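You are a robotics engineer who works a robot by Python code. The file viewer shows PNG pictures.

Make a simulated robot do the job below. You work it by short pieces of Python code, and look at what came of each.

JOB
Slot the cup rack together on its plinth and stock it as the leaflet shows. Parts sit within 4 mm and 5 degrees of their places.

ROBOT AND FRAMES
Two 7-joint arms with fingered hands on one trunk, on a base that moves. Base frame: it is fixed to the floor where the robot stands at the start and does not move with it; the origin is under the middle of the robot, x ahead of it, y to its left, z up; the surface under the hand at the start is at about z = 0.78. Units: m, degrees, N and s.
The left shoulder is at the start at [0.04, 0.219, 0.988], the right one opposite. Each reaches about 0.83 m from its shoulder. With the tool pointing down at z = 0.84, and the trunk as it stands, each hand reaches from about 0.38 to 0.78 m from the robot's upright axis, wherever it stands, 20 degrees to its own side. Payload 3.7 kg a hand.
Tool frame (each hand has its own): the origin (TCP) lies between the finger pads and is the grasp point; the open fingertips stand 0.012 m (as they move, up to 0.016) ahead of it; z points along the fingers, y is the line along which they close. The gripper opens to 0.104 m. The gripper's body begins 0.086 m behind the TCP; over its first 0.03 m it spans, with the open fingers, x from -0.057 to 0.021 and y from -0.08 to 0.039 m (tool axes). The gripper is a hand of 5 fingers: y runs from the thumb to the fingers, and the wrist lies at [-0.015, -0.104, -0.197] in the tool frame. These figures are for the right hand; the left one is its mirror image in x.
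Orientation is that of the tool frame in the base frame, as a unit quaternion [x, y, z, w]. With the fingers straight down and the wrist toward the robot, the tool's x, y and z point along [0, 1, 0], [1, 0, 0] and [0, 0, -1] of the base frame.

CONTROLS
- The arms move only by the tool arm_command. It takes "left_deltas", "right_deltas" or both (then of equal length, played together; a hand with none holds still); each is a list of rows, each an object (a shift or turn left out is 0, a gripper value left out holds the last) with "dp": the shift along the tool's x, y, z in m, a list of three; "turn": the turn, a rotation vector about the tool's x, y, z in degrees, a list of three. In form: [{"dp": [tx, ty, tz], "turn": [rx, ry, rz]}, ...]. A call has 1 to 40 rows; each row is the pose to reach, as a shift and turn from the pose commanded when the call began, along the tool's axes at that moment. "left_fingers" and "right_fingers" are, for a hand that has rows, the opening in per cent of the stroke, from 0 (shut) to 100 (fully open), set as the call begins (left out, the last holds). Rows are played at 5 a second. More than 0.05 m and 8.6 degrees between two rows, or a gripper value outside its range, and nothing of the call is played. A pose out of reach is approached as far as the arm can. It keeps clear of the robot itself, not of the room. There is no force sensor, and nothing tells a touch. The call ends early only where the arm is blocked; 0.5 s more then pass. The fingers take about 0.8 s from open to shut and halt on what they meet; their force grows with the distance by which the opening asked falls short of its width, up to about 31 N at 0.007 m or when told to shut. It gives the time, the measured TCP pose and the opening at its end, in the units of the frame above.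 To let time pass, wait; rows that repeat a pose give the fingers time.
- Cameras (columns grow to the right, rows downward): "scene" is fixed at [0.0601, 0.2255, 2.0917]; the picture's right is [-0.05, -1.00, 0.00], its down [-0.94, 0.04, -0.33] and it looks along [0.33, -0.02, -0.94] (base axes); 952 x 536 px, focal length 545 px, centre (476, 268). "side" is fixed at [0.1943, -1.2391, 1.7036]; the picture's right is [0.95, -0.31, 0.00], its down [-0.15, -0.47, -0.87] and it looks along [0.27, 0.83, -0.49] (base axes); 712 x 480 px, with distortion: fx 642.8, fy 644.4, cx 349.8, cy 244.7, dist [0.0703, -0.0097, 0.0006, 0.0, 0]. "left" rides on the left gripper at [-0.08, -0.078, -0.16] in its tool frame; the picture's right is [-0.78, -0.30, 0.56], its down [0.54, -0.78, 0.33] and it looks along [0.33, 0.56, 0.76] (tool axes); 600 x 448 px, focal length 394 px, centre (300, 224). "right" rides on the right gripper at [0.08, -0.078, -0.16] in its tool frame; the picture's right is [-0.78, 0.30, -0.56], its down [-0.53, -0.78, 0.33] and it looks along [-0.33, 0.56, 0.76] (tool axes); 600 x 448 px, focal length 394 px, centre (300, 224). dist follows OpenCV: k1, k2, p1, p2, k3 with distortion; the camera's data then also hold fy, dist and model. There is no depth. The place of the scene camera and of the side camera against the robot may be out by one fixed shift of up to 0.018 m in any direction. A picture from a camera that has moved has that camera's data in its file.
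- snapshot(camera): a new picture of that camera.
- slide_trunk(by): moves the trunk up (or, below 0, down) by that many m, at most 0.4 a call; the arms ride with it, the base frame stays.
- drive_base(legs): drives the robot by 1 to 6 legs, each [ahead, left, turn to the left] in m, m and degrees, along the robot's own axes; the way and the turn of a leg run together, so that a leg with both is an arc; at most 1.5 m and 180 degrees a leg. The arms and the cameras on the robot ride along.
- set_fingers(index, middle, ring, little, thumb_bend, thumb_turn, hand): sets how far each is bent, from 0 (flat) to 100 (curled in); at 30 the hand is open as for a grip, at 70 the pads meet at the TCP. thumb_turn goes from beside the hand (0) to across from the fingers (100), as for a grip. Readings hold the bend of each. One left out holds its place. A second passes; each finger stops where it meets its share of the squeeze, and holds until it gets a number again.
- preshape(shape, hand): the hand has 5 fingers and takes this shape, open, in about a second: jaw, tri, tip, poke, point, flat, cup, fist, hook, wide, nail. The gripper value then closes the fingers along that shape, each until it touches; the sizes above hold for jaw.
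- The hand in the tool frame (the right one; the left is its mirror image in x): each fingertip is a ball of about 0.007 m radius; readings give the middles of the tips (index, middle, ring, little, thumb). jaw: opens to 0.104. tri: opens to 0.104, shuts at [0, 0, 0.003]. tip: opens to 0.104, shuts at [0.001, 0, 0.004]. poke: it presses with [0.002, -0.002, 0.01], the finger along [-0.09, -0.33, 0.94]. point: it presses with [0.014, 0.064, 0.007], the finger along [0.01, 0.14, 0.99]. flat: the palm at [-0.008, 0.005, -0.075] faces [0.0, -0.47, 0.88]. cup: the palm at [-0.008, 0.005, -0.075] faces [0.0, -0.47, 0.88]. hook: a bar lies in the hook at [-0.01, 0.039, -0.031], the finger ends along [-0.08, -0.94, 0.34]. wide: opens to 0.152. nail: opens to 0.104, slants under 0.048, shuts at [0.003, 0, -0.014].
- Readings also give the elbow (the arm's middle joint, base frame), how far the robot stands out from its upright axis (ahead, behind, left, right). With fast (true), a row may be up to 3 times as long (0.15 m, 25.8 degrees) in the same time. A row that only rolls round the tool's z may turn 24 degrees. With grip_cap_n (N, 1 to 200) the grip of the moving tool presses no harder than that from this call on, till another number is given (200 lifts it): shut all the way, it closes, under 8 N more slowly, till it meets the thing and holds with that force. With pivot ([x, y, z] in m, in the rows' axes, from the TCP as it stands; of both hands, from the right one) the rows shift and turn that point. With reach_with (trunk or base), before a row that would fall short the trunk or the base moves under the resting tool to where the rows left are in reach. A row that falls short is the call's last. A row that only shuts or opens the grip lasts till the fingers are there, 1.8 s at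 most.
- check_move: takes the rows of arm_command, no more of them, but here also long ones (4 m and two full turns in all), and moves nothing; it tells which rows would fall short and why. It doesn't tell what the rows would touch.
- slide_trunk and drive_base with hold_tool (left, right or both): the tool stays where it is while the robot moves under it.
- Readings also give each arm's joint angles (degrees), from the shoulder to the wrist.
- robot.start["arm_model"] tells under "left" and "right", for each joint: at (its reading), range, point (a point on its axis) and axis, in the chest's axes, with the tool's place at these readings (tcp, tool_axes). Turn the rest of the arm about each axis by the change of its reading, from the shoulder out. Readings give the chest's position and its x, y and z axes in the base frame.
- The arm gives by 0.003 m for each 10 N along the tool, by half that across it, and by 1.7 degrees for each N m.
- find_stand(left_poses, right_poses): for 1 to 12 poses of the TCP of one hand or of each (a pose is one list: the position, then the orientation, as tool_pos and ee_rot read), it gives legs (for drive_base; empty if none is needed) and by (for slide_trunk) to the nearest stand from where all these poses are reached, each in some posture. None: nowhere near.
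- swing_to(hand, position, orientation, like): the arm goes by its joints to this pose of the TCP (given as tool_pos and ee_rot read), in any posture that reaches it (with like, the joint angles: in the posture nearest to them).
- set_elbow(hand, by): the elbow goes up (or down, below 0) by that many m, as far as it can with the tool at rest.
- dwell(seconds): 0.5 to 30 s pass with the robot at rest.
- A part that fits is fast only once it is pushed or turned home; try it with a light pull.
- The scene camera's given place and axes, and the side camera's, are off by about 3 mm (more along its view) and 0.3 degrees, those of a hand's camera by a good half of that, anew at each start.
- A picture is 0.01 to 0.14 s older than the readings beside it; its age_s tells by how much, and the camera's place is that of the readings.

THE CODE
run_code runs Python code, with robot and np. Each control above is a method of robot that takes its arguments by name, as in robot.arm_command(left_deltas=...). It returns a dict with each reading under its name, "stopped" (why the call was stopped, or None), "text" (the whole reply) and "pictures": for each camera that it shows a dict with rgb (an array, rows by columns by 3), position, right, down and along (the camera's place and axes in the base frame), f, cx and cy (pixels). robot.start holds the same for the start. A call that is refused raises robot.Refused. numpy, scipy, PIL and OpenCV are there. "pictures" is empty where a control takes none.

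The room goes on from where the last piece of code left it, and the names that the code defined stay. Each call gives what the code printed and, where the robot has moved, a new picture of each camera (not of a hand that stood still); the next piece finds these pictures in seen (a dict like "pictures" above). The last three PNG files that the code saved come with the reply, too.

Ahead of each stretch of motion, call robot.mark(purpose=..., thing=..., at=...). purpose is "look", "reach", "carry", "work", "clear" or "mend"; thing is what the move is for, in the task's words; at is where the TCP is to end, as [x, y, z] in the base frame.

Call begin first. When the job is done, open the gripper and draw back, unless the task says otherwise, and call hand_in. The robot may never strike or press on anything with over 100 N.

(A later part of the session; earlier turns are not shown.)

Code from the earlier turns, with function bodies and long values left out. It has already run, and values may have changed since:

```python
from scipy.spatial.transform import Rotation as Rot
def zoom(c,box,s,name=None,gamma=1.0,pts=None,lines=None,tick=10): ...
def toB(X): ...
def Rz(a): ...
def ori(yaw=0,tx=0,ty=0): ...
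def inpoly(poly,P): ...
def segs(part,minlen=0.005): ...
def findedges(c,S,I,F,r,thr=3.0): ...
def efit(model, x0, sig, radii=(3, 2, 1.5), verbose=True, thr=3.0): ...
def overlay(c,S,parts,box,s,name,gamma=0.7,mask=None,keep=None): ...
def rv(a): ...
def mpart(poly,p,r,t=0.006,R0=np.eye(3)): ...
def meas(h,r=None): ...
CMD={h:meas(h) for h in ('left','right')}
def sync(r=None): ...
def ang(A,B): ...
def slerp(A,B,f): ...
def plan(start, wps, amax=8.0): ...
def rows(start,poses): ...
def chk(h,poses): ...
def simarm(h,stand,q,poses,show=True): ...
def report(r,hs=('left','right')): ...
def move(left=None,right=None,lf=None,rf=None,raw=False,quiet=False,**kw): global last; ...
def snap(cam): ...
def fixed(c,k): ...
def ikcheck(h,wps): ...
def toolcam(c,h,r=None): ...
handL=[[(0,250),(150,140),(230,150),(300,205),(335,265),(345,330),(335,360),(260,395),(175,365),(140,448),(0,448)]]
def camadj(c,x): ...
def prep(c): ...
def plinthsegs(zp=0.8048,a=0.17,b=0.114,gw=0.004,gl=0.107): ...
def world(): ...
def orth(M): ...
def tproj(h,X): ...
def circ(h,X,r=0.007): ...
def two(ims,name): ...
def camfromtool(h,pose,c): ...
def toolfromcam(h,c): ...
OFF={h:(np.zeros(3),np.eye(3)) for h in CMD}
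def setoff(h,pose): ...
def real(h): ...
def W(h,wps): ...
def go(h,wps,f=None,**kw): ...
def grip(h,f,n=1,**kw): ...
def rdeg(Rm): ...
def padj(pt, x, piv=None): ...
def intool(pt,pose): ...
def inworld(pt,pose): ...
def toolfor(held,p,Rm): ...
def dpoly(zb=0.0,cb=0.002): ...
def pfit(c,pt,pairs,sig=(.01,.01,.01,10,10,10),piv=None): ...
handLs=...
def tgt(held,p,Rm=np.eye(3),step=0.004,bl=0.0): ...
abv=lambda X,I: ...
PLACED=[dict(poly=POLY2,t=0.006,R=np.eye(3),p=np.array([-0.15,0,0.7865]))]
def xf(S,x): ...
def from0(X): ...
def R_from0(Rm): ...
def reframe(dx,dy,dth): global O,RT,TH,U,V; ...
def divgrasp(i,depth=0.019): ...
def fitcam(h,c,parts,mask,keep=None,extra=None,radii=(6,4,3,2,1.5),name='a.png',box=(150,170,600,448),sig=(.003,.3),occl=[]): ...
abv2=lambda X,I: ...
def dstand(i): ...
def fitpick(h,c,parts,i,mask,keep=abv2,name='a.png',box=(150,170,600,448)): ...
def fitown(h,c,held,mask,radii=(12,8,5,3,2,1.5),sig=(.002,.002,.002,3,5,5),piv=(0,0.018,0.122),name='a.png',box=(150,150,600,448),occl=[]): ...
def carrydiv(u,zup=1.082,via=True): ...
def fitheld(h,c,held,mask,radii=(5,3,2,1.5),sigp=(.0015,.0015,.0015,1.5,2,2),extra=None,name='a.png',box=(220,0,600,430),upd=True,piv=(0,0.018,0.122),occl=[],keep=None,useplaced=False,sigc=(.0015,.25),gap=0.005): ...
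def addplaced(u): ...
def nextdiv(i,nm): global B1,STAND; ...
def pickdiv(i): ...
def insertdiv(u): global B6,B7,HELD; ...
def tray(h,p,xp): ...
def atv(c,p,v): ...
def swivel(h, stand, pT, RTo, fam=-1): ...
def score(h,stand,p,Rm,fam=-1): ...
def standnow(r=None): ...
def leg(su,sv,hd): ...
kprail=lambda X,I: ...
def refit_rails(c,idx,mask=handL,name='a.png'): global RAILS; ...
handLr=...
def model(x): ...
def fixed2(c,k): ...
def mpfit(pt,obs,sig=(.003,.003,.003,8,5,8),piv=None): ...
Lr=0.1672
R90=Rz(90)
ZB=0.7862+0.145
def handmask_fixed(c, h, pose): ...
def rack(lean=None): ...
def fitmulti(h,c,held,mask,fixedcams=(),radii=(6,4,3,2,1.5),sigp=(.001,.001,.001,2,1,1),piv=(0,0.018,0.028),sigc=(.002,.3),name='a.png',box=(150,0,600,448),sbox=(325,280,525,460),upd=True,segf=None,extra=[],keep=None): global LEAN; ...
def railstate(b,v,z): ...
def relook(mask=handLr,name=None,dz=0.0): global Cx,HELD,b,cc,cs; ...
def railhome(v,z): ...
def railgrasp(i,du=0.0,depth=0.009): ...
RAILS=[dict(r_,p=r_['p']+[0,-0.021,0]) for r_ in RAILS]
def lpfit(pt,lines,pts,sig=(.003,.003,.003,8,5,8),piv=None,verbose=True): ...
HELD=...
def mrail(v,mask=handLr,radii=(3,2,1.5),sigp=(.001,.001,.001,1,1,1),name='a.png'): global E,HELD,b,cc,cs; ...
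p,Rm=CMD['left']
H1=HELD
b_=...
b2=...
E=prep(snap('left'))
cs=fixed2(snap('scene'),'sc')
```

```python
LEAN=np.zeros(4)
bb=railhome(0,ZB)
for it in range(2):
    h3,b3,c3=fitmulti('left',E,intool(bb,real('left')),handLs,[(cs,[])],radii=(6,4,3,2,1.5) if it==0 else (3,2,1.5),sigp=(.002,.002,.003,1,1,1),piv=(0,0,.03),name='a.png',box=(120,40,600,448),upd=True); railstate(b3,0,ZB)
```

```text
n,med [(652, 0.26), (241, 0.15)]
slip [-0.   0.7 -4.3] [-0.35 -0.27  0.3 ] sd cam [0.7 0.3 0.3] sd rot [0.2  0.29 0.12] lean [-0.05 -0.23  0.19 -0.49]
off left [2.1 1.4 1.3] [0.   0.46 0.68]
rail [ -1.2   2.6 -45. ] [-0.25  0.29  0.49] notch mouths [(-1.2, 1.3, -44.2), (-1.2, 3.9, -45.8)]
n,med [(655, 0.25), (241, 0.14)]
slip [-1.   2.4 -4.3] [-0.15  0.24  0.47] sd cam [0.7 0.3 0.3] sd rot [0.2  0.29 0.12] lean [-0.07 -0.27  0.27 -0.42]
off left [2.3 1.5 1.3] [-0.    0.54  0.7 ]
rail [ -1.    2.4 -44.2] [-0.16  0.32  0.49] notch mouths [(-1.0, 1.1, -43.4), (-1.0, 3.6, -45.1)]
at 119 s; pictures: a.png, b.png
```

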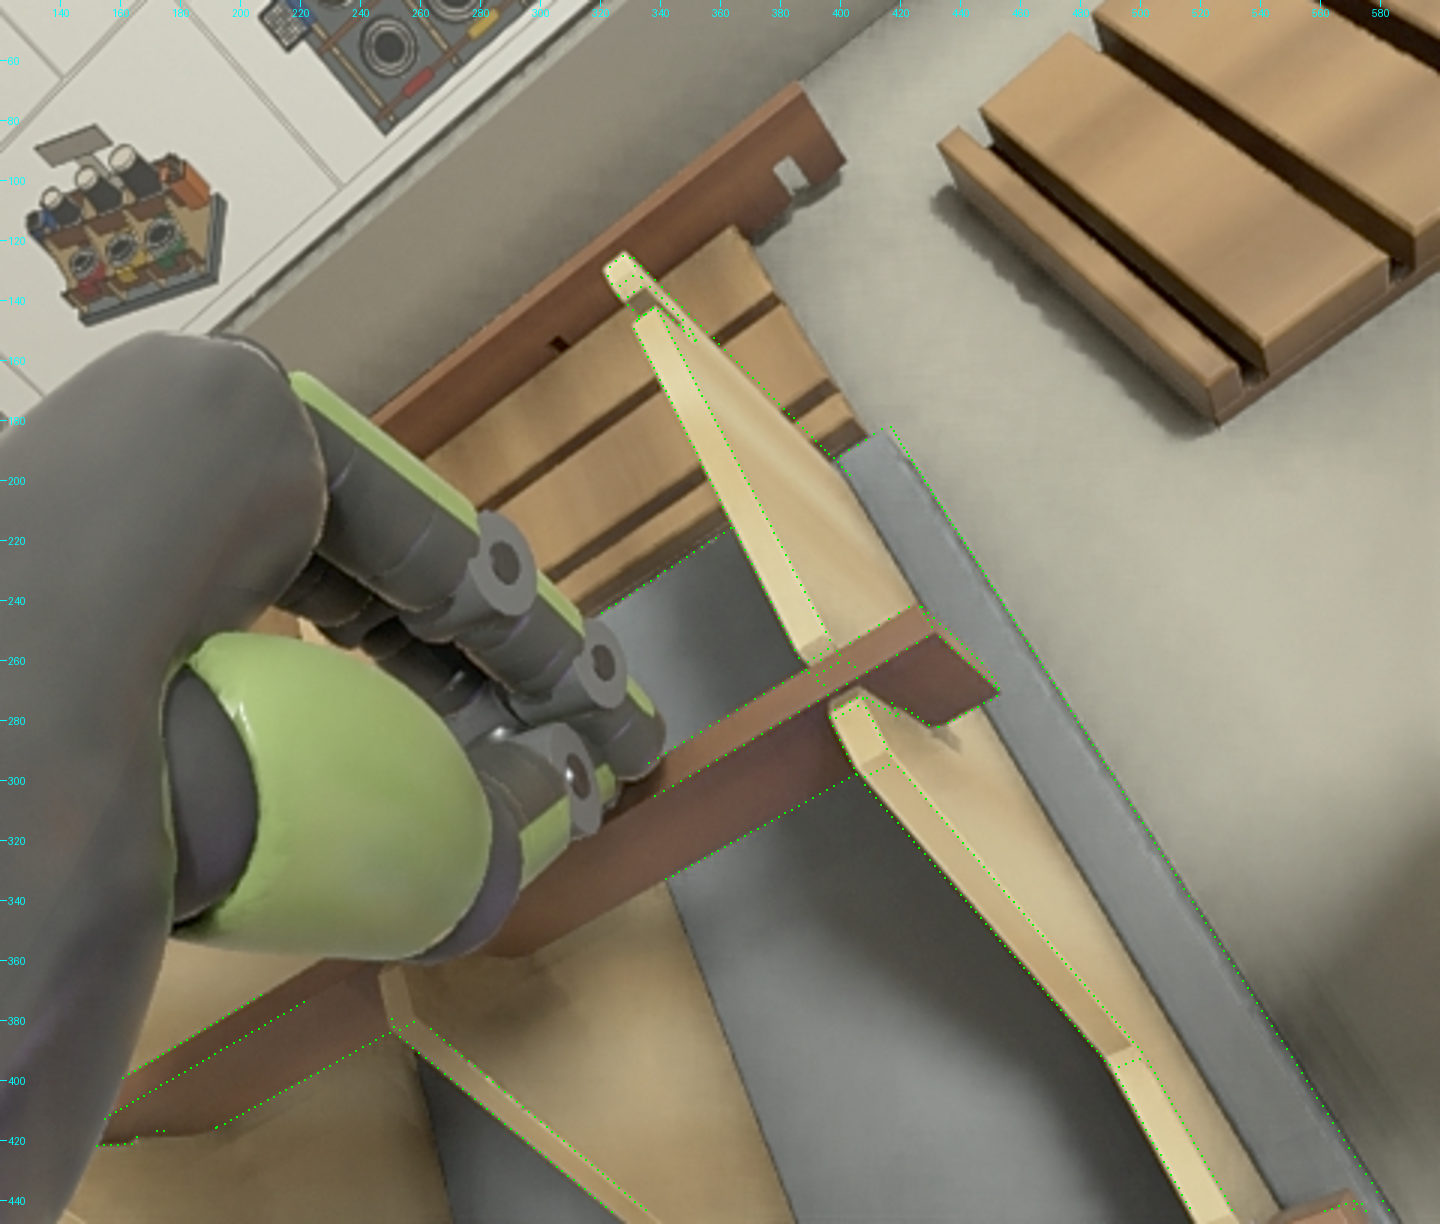

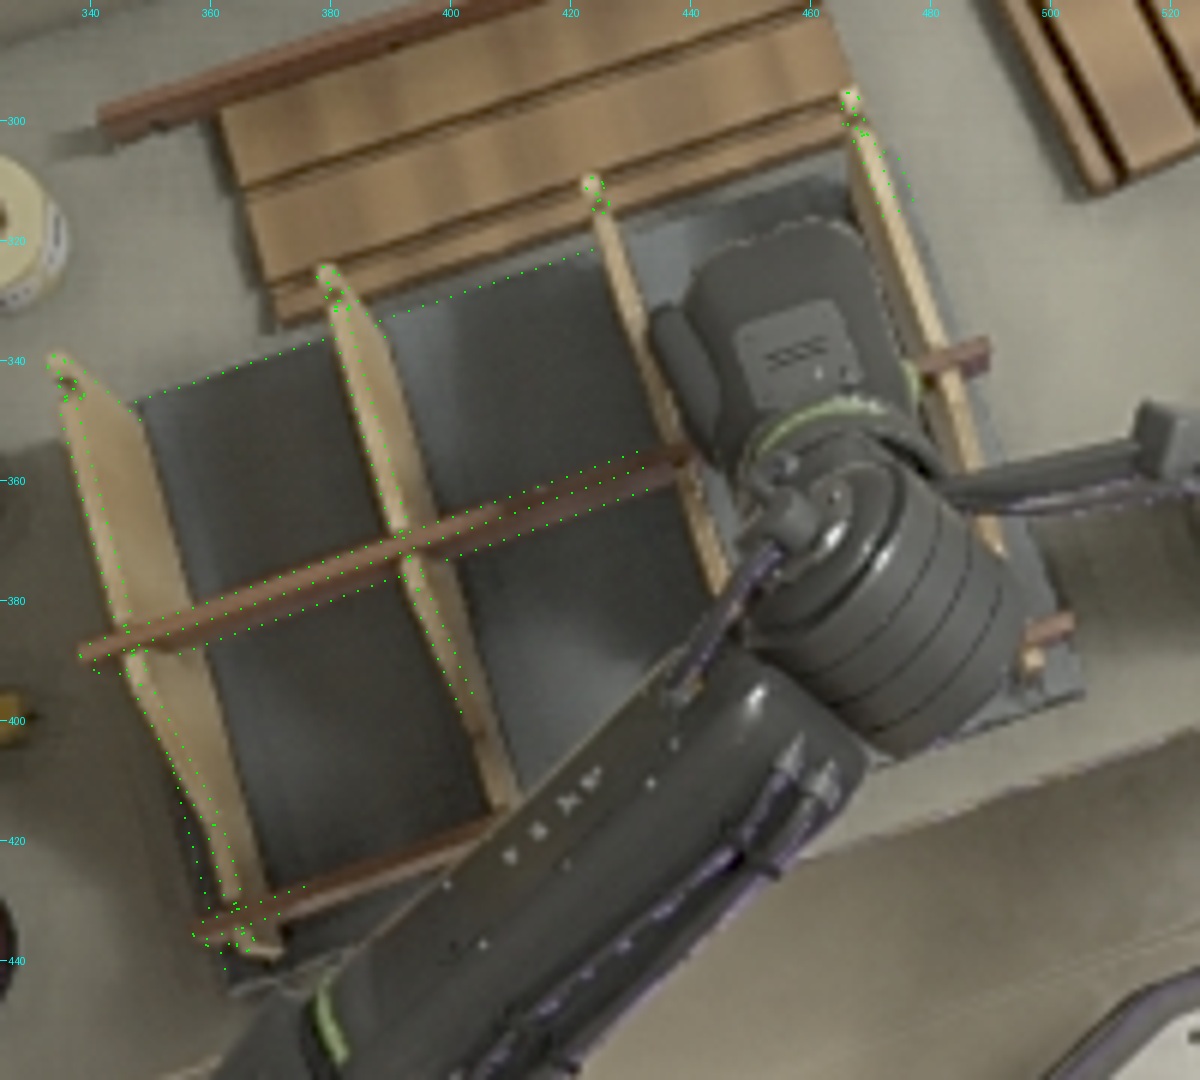

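```python
PLACED.append(railhome(0,ZB)); LEAN=np.zeros(4)
print(RAILS[2]['p'],rdeg(RAILS[2]['R']@Rz(-90)))
overlay(c3,segs(RAILS[2]),[RAILS[2]]+rack(),(200,40,440,220),5,'a.png',mask=handLs)
overlay(cs,segs(RAILS[2]),[RAILS[2]]+rack(),(325,240,490,320),7,'b.png')
```

```text
[0.0409 0.2258 0.7893] [ 0.    0.   -0.65]
at 119 s; pictures: a.png, b.png
```

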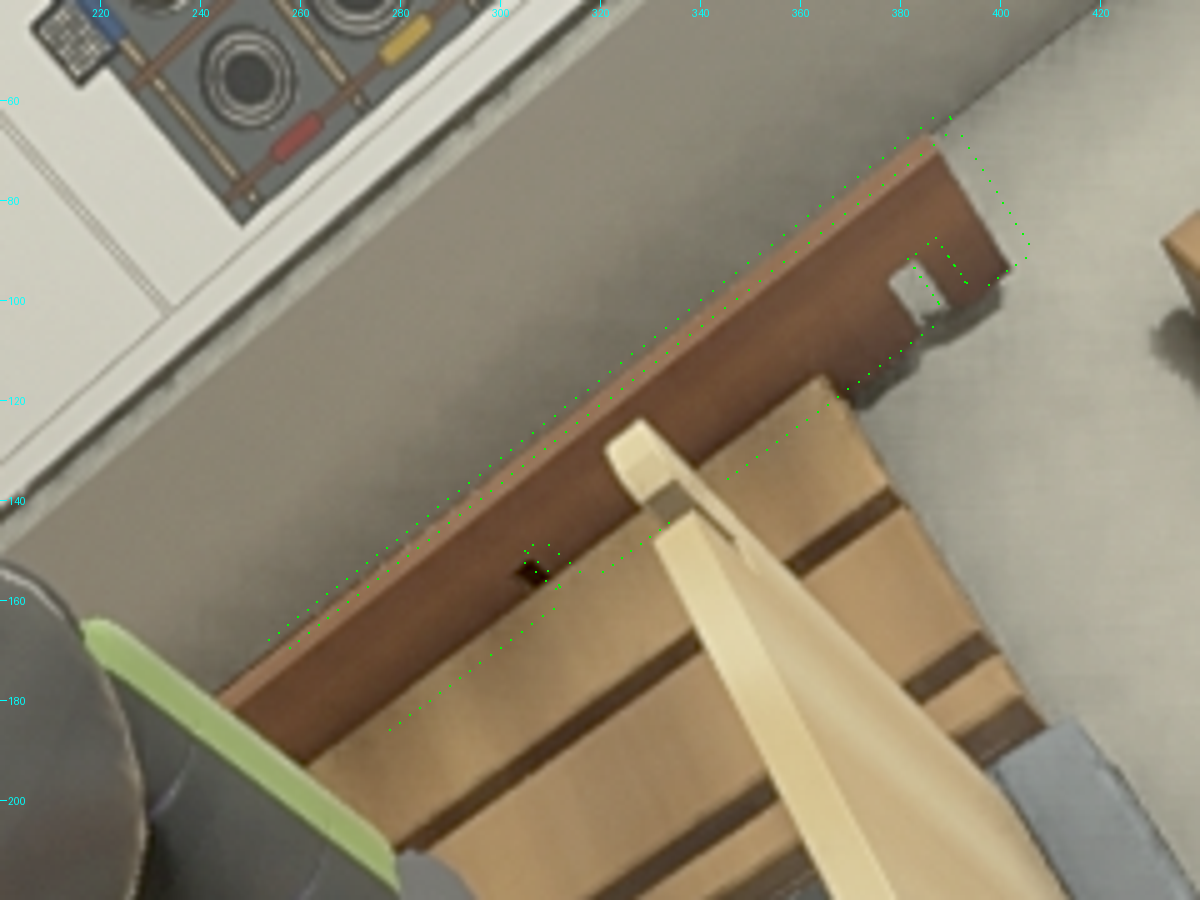

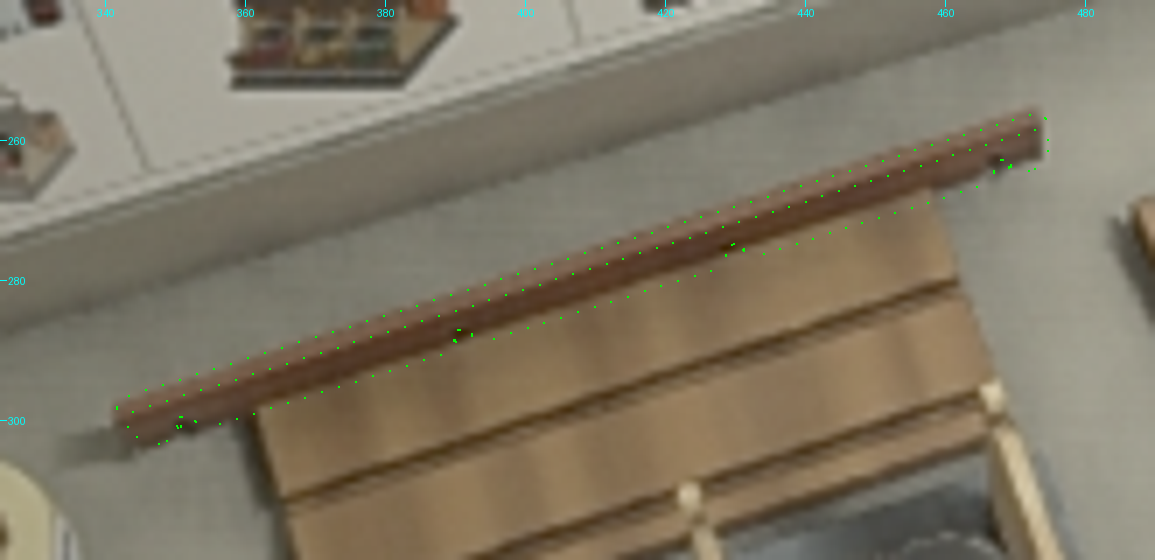

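```python
Gp,Gr=railgrasp(2); Gr=rv((4,0,0))@Rz(-3.5)@Gr
OFF['left']=(np.array([.0028,-.0003,.0025]),rv((0,0.1,0.45)))
wps=[((0.105,0.005,0.985),None,0.03,0.02),((Gp[0]+0.01,0.19,0.985),Gr,0.04,0.05),(Gp+[0,-0.003,0.05],Gr,0.03)]
if ikcheck('left',W('left',wps+[(Gp,Gr)])):
    robot.mark(purpose='reach',thing='back rail',at=list(toB(Gp)))
    go('left',wps,f=13)
    E=prep(snap('left')); refit_rails(E,[2])
```

```text
left 13 every row is in reach
rows 11
t 123.8 stopped None
left p [0.0399 0.2228 0.8707] err mm [ 1.8 -0.3  2.9] deg [0.2  0.09 0.07] w 0.014 bend [65.0, 65.0, 95.0, 96.0, 64.0, 100.0] q [ 60.  23. -57.  52.  41. -49.  24.] elb [-0.08 -0.17  1.08]
n,med [(152, 0.8)]
[ 1.2 -1.   1.3] [ 0.38 -0.05  0.38] sd [1.1 1.3 1.2]
off left [ 3.6 -0.8  4.4] [0.38 0.04 0.83]
[(array([0.0401, 0.2257, 0.7874]), array([-0.38,  0.05, -1.03]))]
at 124 s; pictures: scene, left, side, a.png
```

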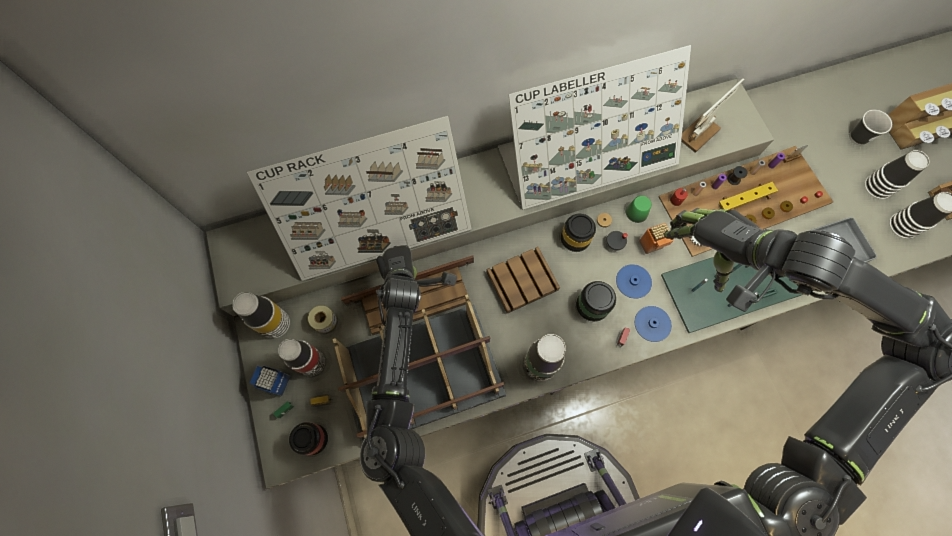

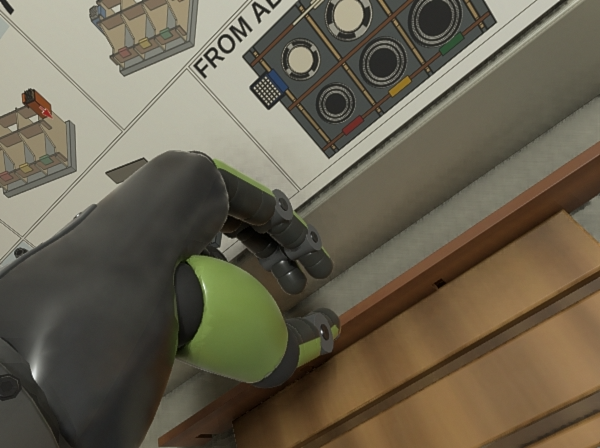

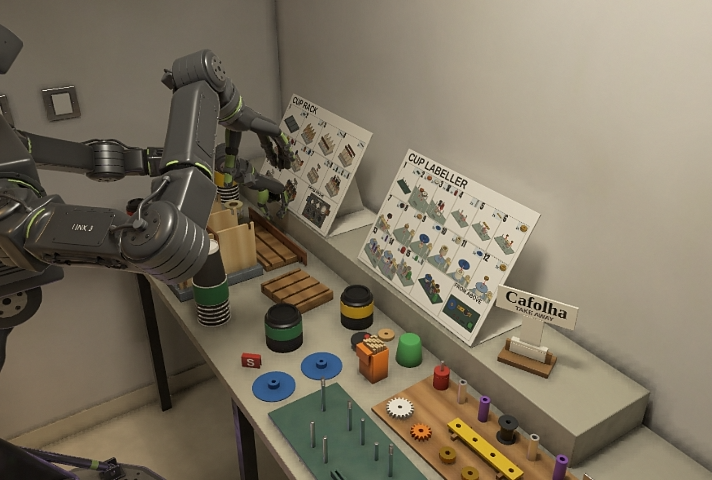

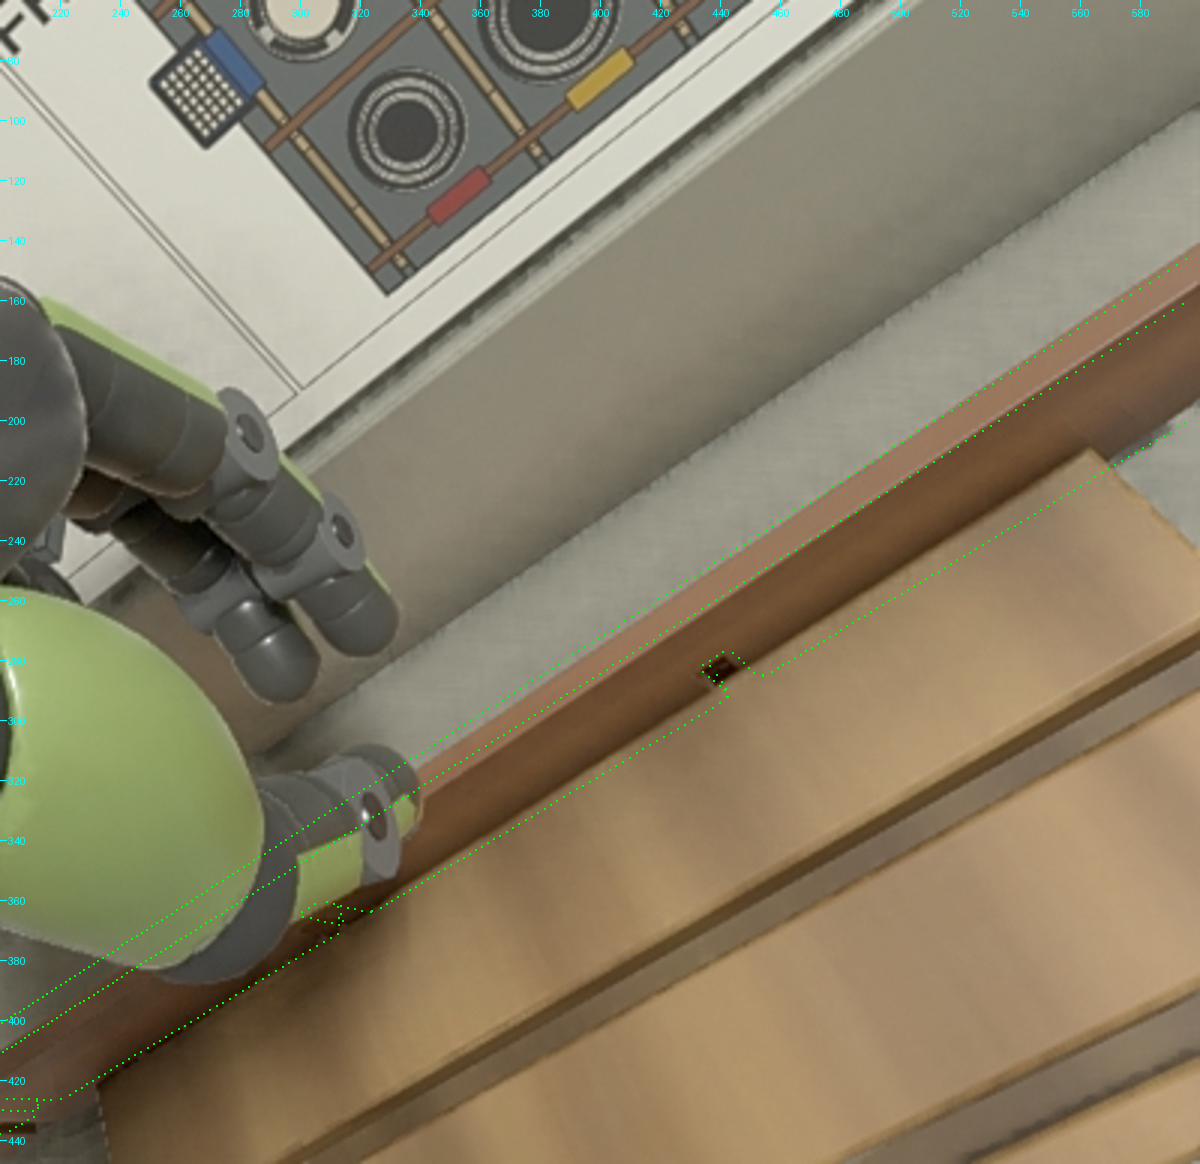

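```python
E=prep(snap('left')); cs=fixed2(snap('scene'),'sc'); print(meas('left',E['r'])[0]-CMD['left'][0], np.degrees(Rot.from_matrix(meas('left',E['r'])[1]@CMD['left'][1].T).as_rotvec()))
def fitloose(h,c,pt,mask,keep=None,sig=(.003,.003,.001,.5,.3,2),radii=(8,6,4,3,2,1.5),name='a.png',box=(150,60,600,448),occl=[],fixedcams=(),segf=None,piv=None):
    segf=segf or segs
    c0=camfromtool(h,real(h),c) if h else c
    def model(x):
        q=padj(pt,x,piv); S=segf(q); oc=(q['sub'](q) if 'sub' in q else [q])+occl
        return [(c0,S,oc,mask,keep)]+[(fc,S,oc,fm,keep) for fc,fm in fixedcams]
    x,sdv=efit(model,np.zeros(6),sig,radii=radii); print('shift',np.round(x[:3]*1000,1),np.round(x[3:],2),'sd',np.round(sdv[:3]*1000,1),np.round(sdv[3:],2))
    m=model(x)[0]
    if name: overlay(*m[:3],box,3,name,keep=keep,mask=mask)
    return padj(pt,x,piv)
r3=padj(RAILS[2],np.array([0,0,0,0,0,1.5]))
r3=fitloose('left',E,r3,handL,kprail,sig=(.003,.003,.002,.5,.5,2)); print(r3['p'],rdeg(r3['R']@Rz(-90)))
overlay(cs,segs(r3),[r3]+rack(),(325,240,490,320),7,'b.png')
```

```text
Traceback (most recent call last):
  File "code89", line 1, in <module>
    E=prep(snap('left')); cs=fixed2(snap('scene'),'sc'); print(meas('left',E['r'])[0]-CMD['left'][0], np.degrees(Rot.from_matrix(meas('left',E['r'])[1]@CMD['left'][1].T).as_rotvec()))
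                                                               ~~~~^^^^^^^^^^^^^^^
  File "code12", line 6, in meas
    return toT(r[h+'_tool_pos']), RT.T@Rot.from_quat(r[h+'_ee_rot']).as_matrix()
               ~^^^^^^^^^^^^^^^
KeyError: 'left_tool_pos'
at 124 s; pictures: none, as the robot has not moved
```

```python
def fitloose(h,c,pt,mask,keep=None,sig=(.003,.003,.001,.5,.3,2),radii=(8,6,4,3,2,1.5),name='a.png',box=(150,60,600,448),occl=[],fixedcams=(),segf=None,piv=None):
    segf=segf or segs
    c0=camfromtool(h,real(h),c) if h else c
    def model(x):
        q=padj(pt,x,piv); S=segf(q); oc=(q['sub'](q) if 'sub' in q else [q])+occl
        return [(c0,S,oc,mask,keep)]+[(fc,S,oc,fm,keep) for fc,fm in fixedcams]
    x,sdv=efit(model,np.zeros(6),sig,radii=radii); print('shift',np.round(x[:3]*1000,1),np.round(x[3:],2),'sd',np.round(sdv[:3]*1000,1),np.round(sdv[3:],2))
    m=model(x)[0]
    if name: overlay(*m[:3],box,3,name,keep=keep,mask=mask)
    return padj(pt,x,piv)
r3=padj(RAILS[2],np.array([0,0,0,0,0,1.5]))
r3=fitloose('left',E,r3,handL,kprail,sig=(.003,.003,.002,.5,.5,2)); print(r3['p'],rdeg(r3['R']@Rz(-90)))
overlay(cs,segs(r3),[r3]+rack(),(325,240,490,320),7,'b.png')
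```

```text
n,med [(284, 0.08)]
shift [-1.9 -0.6 -2.8] [0.46 0.3  0.05] sd [0.4 0.4 0.8] [0.25 0.25 0.12]
[0.0383 0.2252 0.7845] [0.09 0.35 0.52]
at 124 s; pictures: a.png, b.png
```

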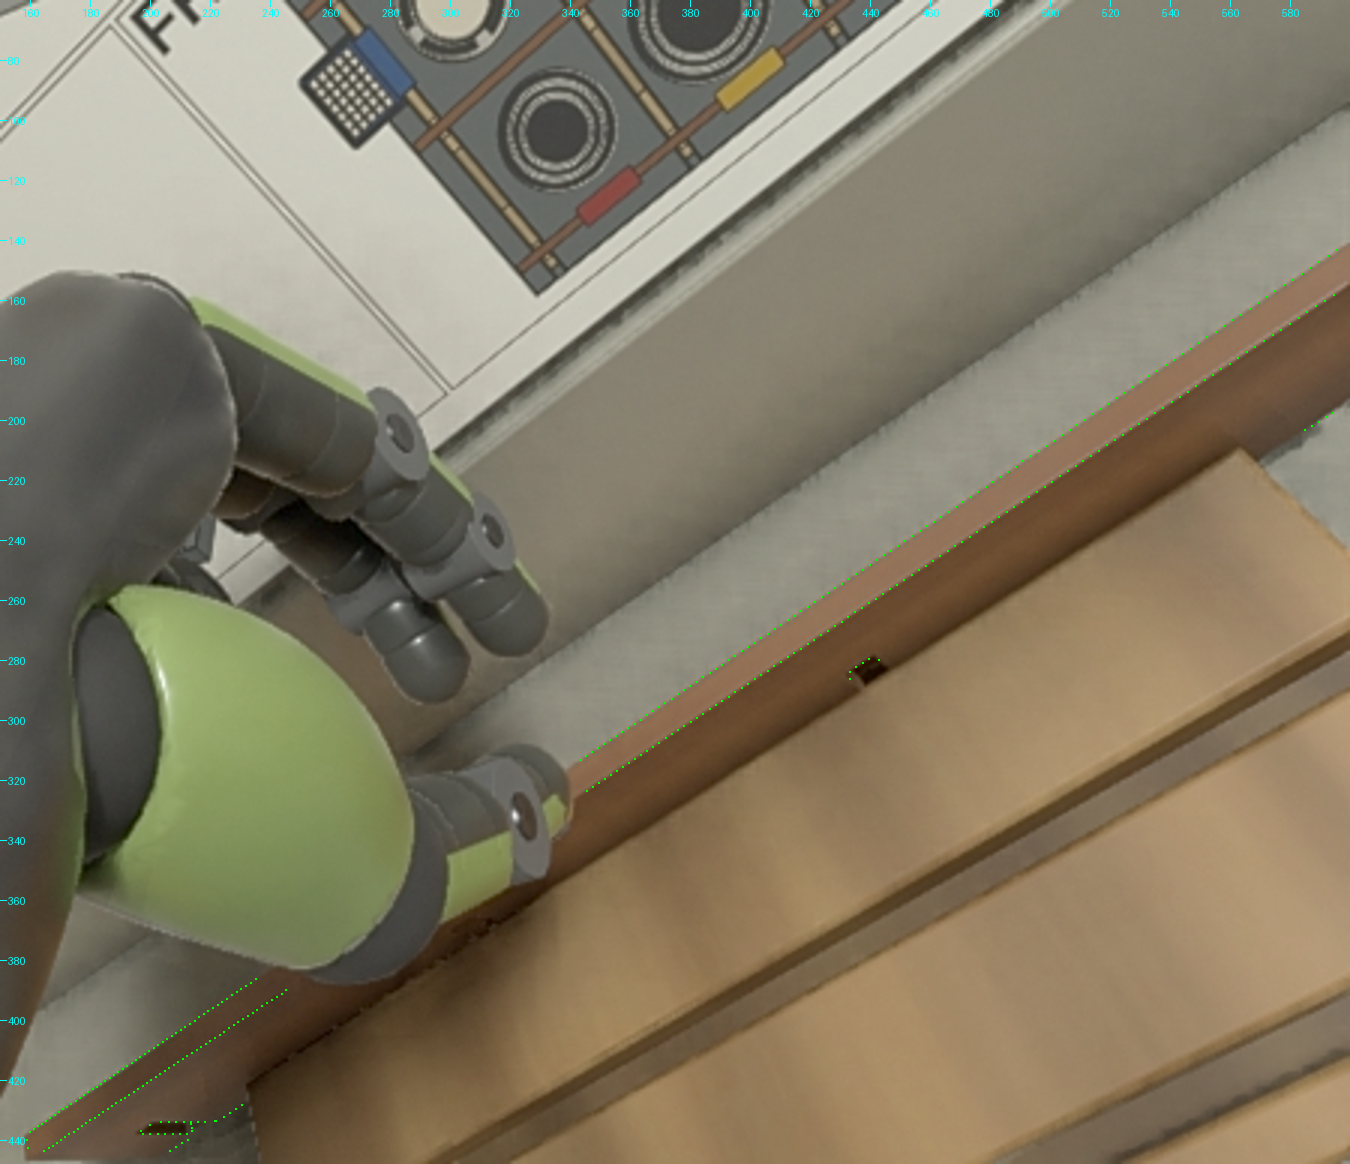

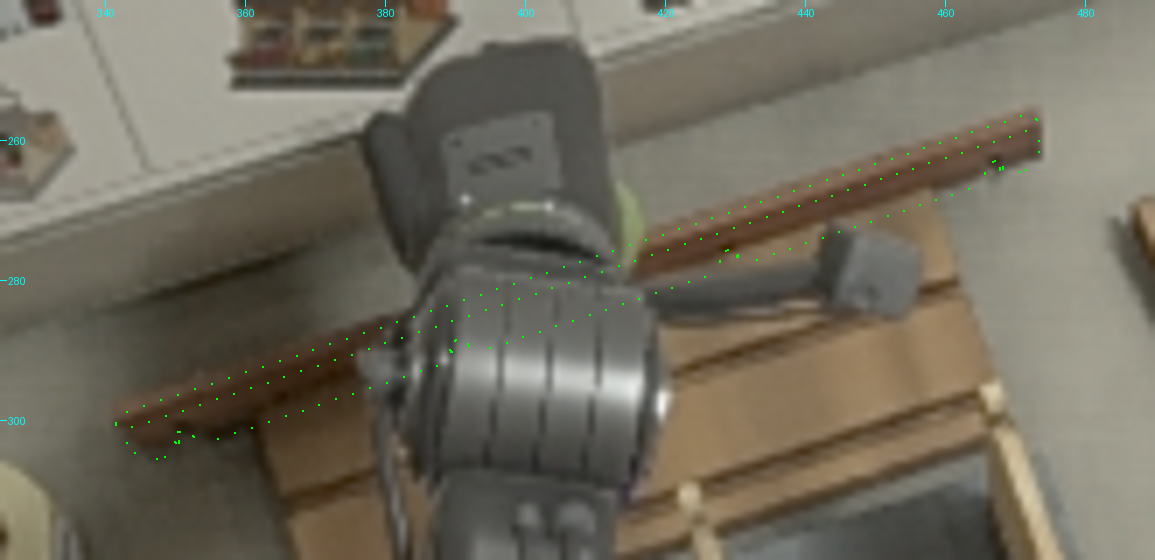

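```python
r3['p']=np.array([0.0385,0.2247,0.786]); r3['R']=Rz(0.5)@R90; RAILS[2]=r3
Gp,Gr=railgrasp(2); Gr=rv((4,0,0))@Rz(-4)@Gr
go('left',[(Gp+[0,0,0.02],Gr,0.015,0.005),(Gp,Gr,0.008)])
grip('left',0,1)
HELD=intool(RAILS[2],real('left'))
t_=tgt(HELD,(0,0.0942,ZB+0.016),R90,0.015)
robot.mark(purpose='carry',thing='back rail',at=list(toB(t_[0])))
p,Rm=real('left')
go('left',[(p+[0,0,0.025],Rm,0.008,0.0),(p+[-0.002,-0.006,0.09],Rm,0.03,0.03),((t_[0][0]+0.008,0.15,t_[0][2]+0.012),t_[1],0.035,0.04),t_])
E=prep(snap('left')); cs=fixed2(snap('scene'),'sc')
OFF['left']=(np.array([.003,-.0008,.0035]),rv((0.1,0.1,0.45)))
h_,b_,c_=fitmulti('left',E,HELD,handLr,[(cs,[])],radii=(6,4,3,2,1.5),sigp=(.002,.002,.002,2,2,2),piv=(0,0,.03),box=(120,40,600,448),upd=False); railstate(b_,0.0942,ZB)
```

```text
rows 5
t 125.1 stopped None
left p [0.0352 0.2259 0.8181] err mm [-0.5  0.9  3.6] deg [ 0.13  0.21 -0.01] w 0.014 bend [65.0, 65.0, 95.0, 96.0, 64.0, 100.0] q [ 58.  18. -57.  41.  41. -41.  20.] elb [-0.06 -0.17  1.07]
rows 1
t 126.4 stopped None
left p [0.0351 0.2257 0.8181] err mm [-0.6  0.7  3.6] deg [ 0.13  0.21 -0.01] w 0.0013 bend [70.0, 70.0, 98.0, 99.0, 68.0, 100.0] q [ 58.  18. -57.  41.  41. -41.  20.] elb [-0.06 -0.17  1.07]
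rows 14
t 129.6 stopped None
left p [-0.0014  0.0923  0.9767] err mm [ 1.4 -2.2  1. ] deg [ 0.33 -0.06  0.  ] w 0.0 bend [70.0, 70.0, 100.0, 100.0, 68.0, 100.0] q [ 55.  49. -52. 101.  45. -70.  39.] elb [-0.2  -0.26  1.11]
n,med [(587, 0.16), (353, 0.27)]
slip [ 0.1 -3.2  3.2] [ 0.14 -3.1  -2.11] sd cam [0.6 0.2 0.3] sd rot [0.31 0.18 0.12] lean [ 0.07  0.02  0.14 -0.01]
rail [ 2.1 -4.6 20.8] [ 0.32 -3.3  -2.35] notch mouths [(2.5, 1.5, 12.1), (1.7, -10.8, 29.4)]
at 130 s; pictures: scene, left, side, a.png, b.png
```

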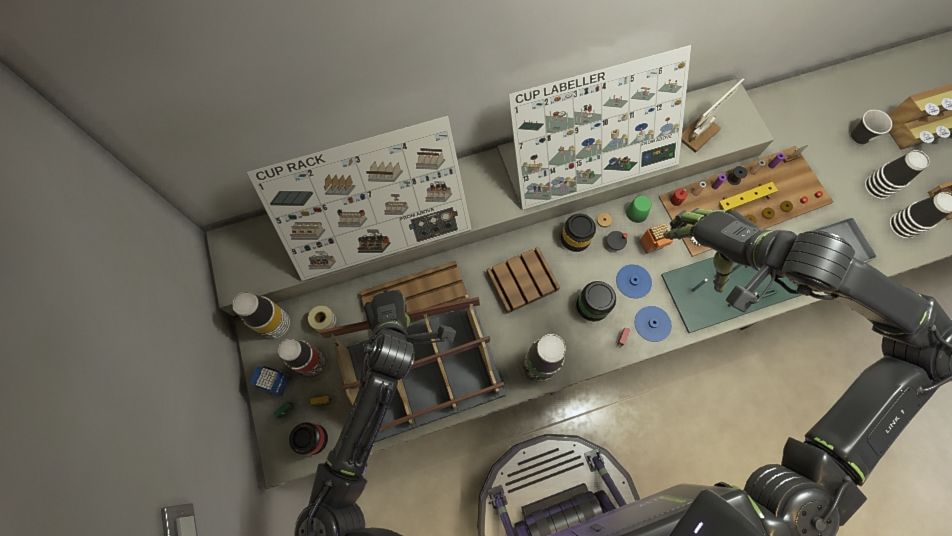

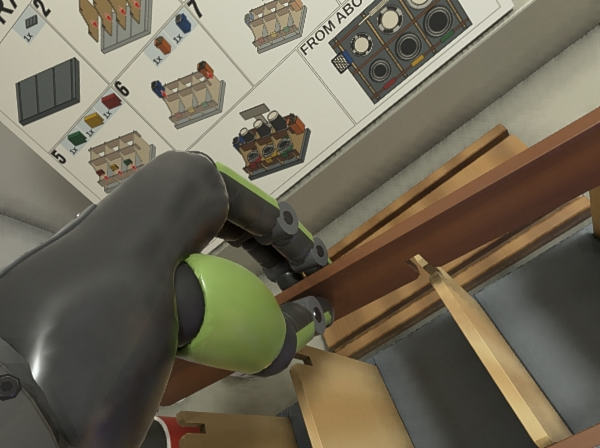

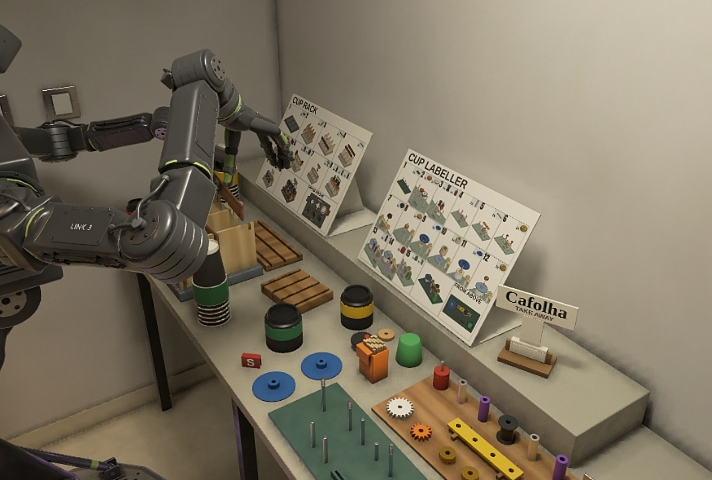

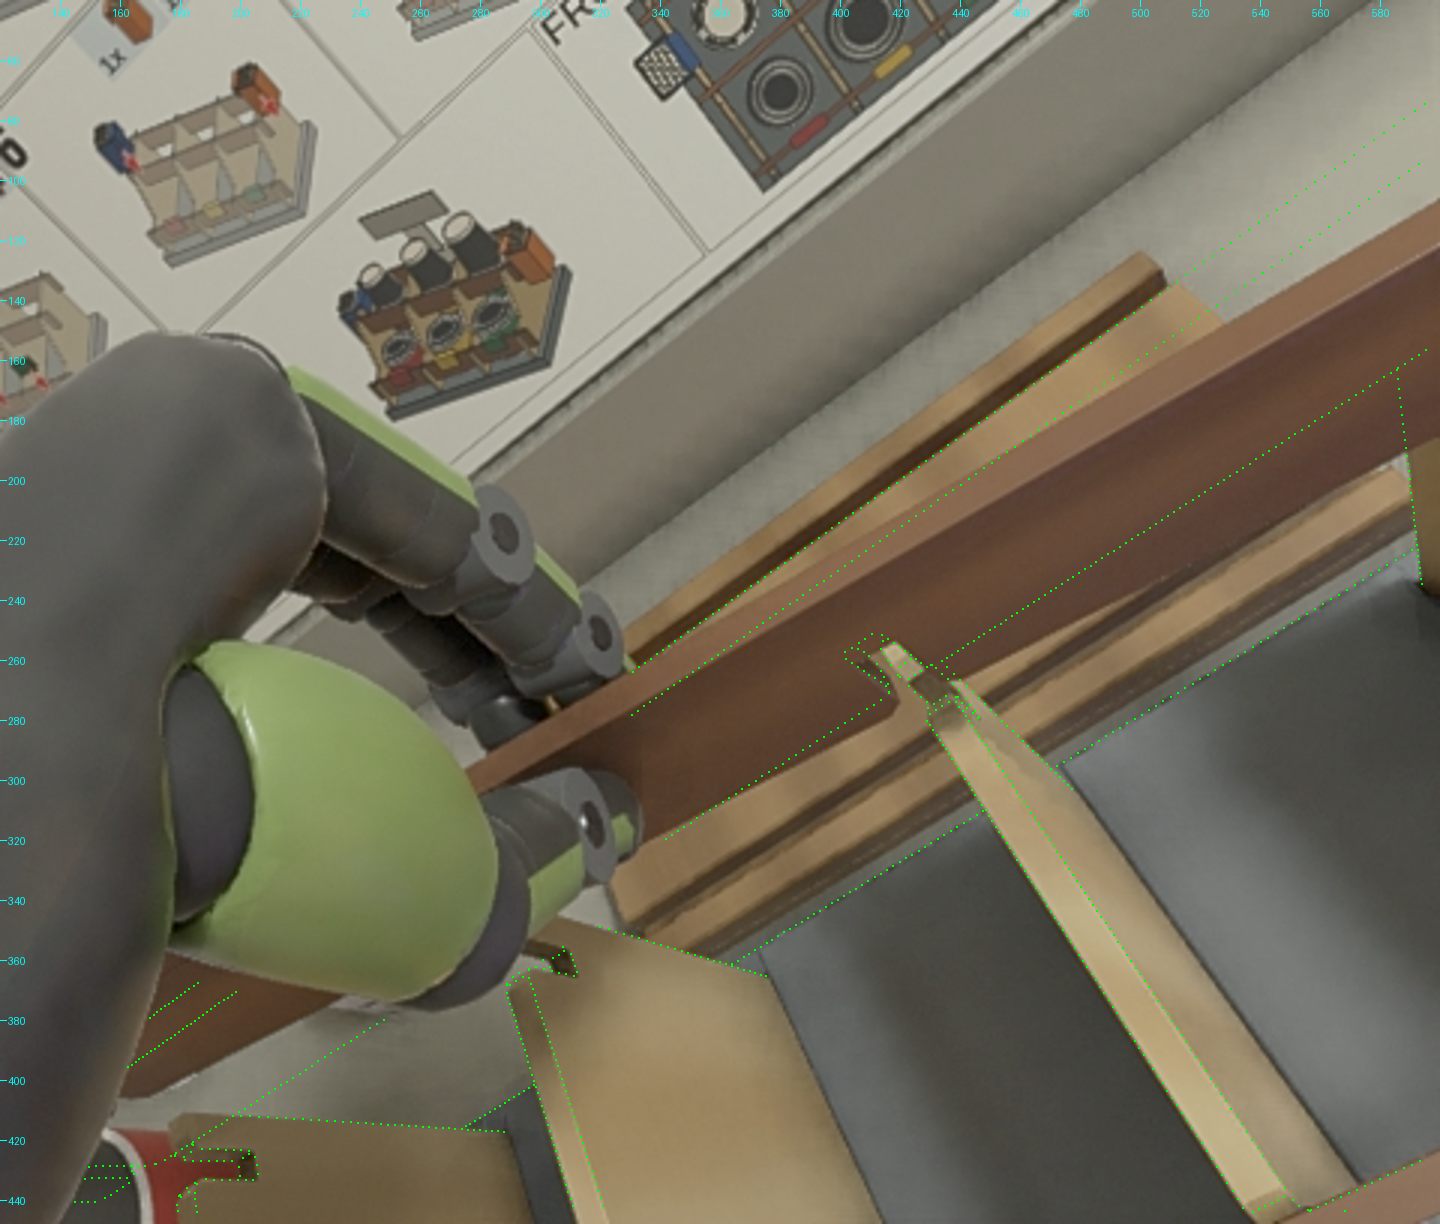

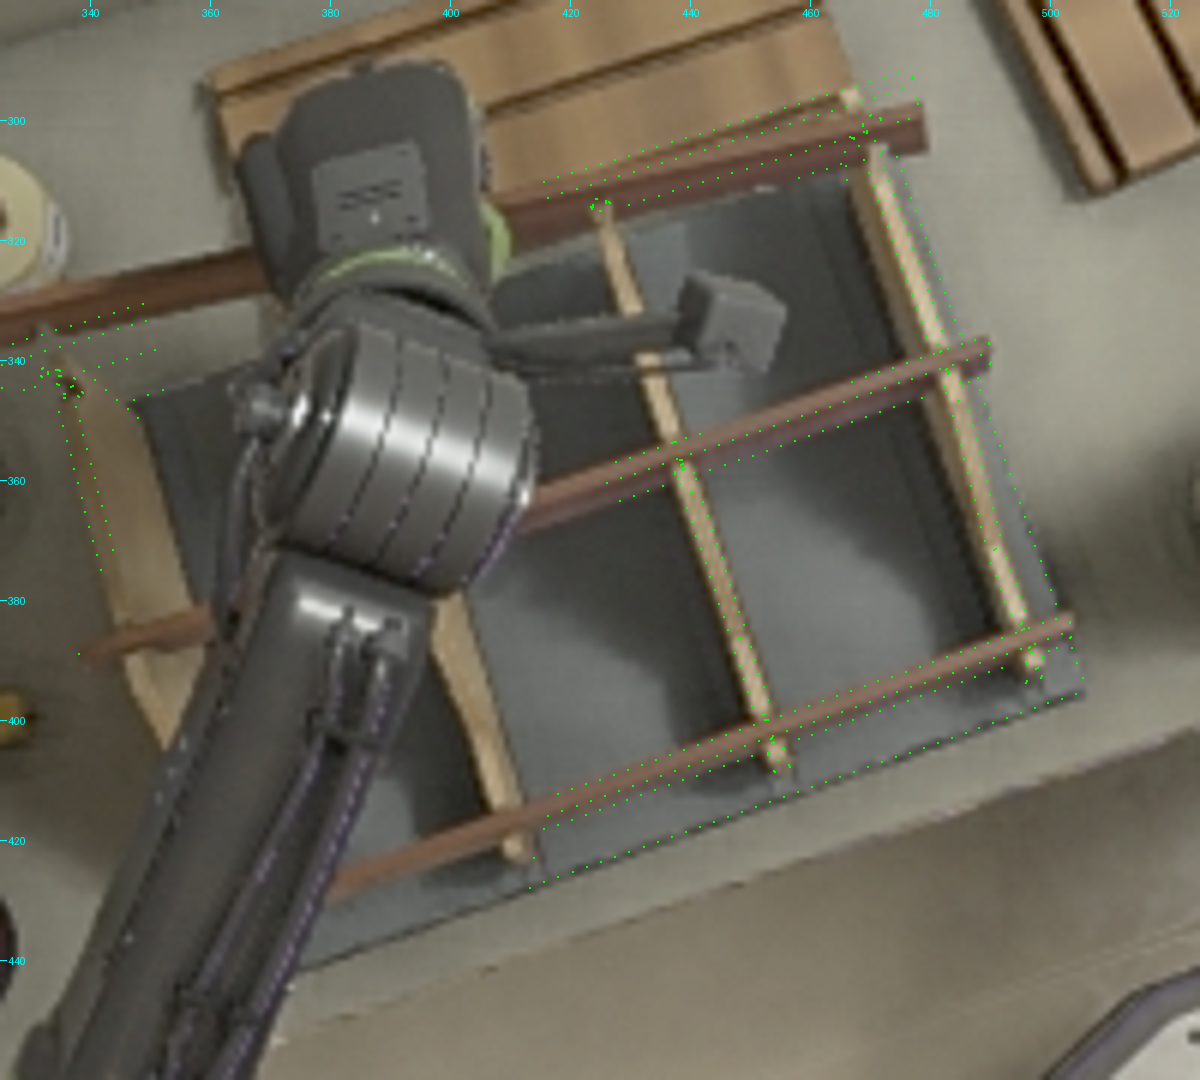

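```python
cc=c_
LN=[(cc,(.003,.05,.04),(.003,-.1,.04),[(329,265),(600,106),(528,149)]),
    (cc,(-.003,.05,.04),(-.003,-.1,.04),[(600,120.5),(283,303)]),
    (cc,(-.003,.05,0),(-.003,-.1,0),[(335,322),(600,185.5),(233,371.5),(170,403.5)])]
PT=[(cs,(0,-Lr,.04),(478,298))]
b0=dict(railhome(0.0942,ZB),p=np.array([0,0.0942,ZB+0.016])); b0=padj(b0,np.array([0,0,0,0,0,-6.]))
b=lpfit(b0,LN,PT,sig=(.003,.003,.003,4,4,4),piv=(0,0,.03)); railstate(b,0.0942,ZB)
setoff('left',toolfromcam('left',cc))
HELD,b,cc=fitmulti('left',E,intool(b,real('left')),handLr,[(cs,[])],radii=(4,3,2,1.5),sigp=(.002,.002,.002,2,1,1),piv=(0,0,.03),box=(120,40,600,448),sbox=(310,280,510,460)); railstate(b,0.0942,ZB)
```

```text
res [ 0.4  0.1  0.9 -1.2  0.3  1.4 -0.2 -0.8 -0.8  0.1  0.6] 
x [ 0.001   0.0037 -0.0059 -4.8758 -2.1983 -1.9422] sd [0.001  0.0011 0.002  0.5396 0.6854 0.3863]
rail [ 2.1  1.2 10.2] [-4.76 -2.45 -7.94] notch mouths [(3.7, 21.6, 2.9), (0.6, -19.3, 17.4)]
off left [ 3.1 -1.9  4. ] [ 0.18 -0.1   0.21]
n,med [(760, 0.12), (349, 0.35)]
slip [ 0.6 -2.8  4.6] [1.03 1.   0.72] sd cam [0.6 0.2 0.3] sd rot [0.15 0.19 0.09] lean [ 0.07  0.01  0.09 -0.03]
off left [ 3.  -1.9  3.9] [ 0.21 -0.14  0.2 ]
rail [ 2.2 -1.2 14.6] [-3.75 -1.45 -7.21] notch mouths [(3.4, 17.5, 10.2), (0.9, -19.8, 19.0)]
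at 130 s; pictures: a.png, b.png
```

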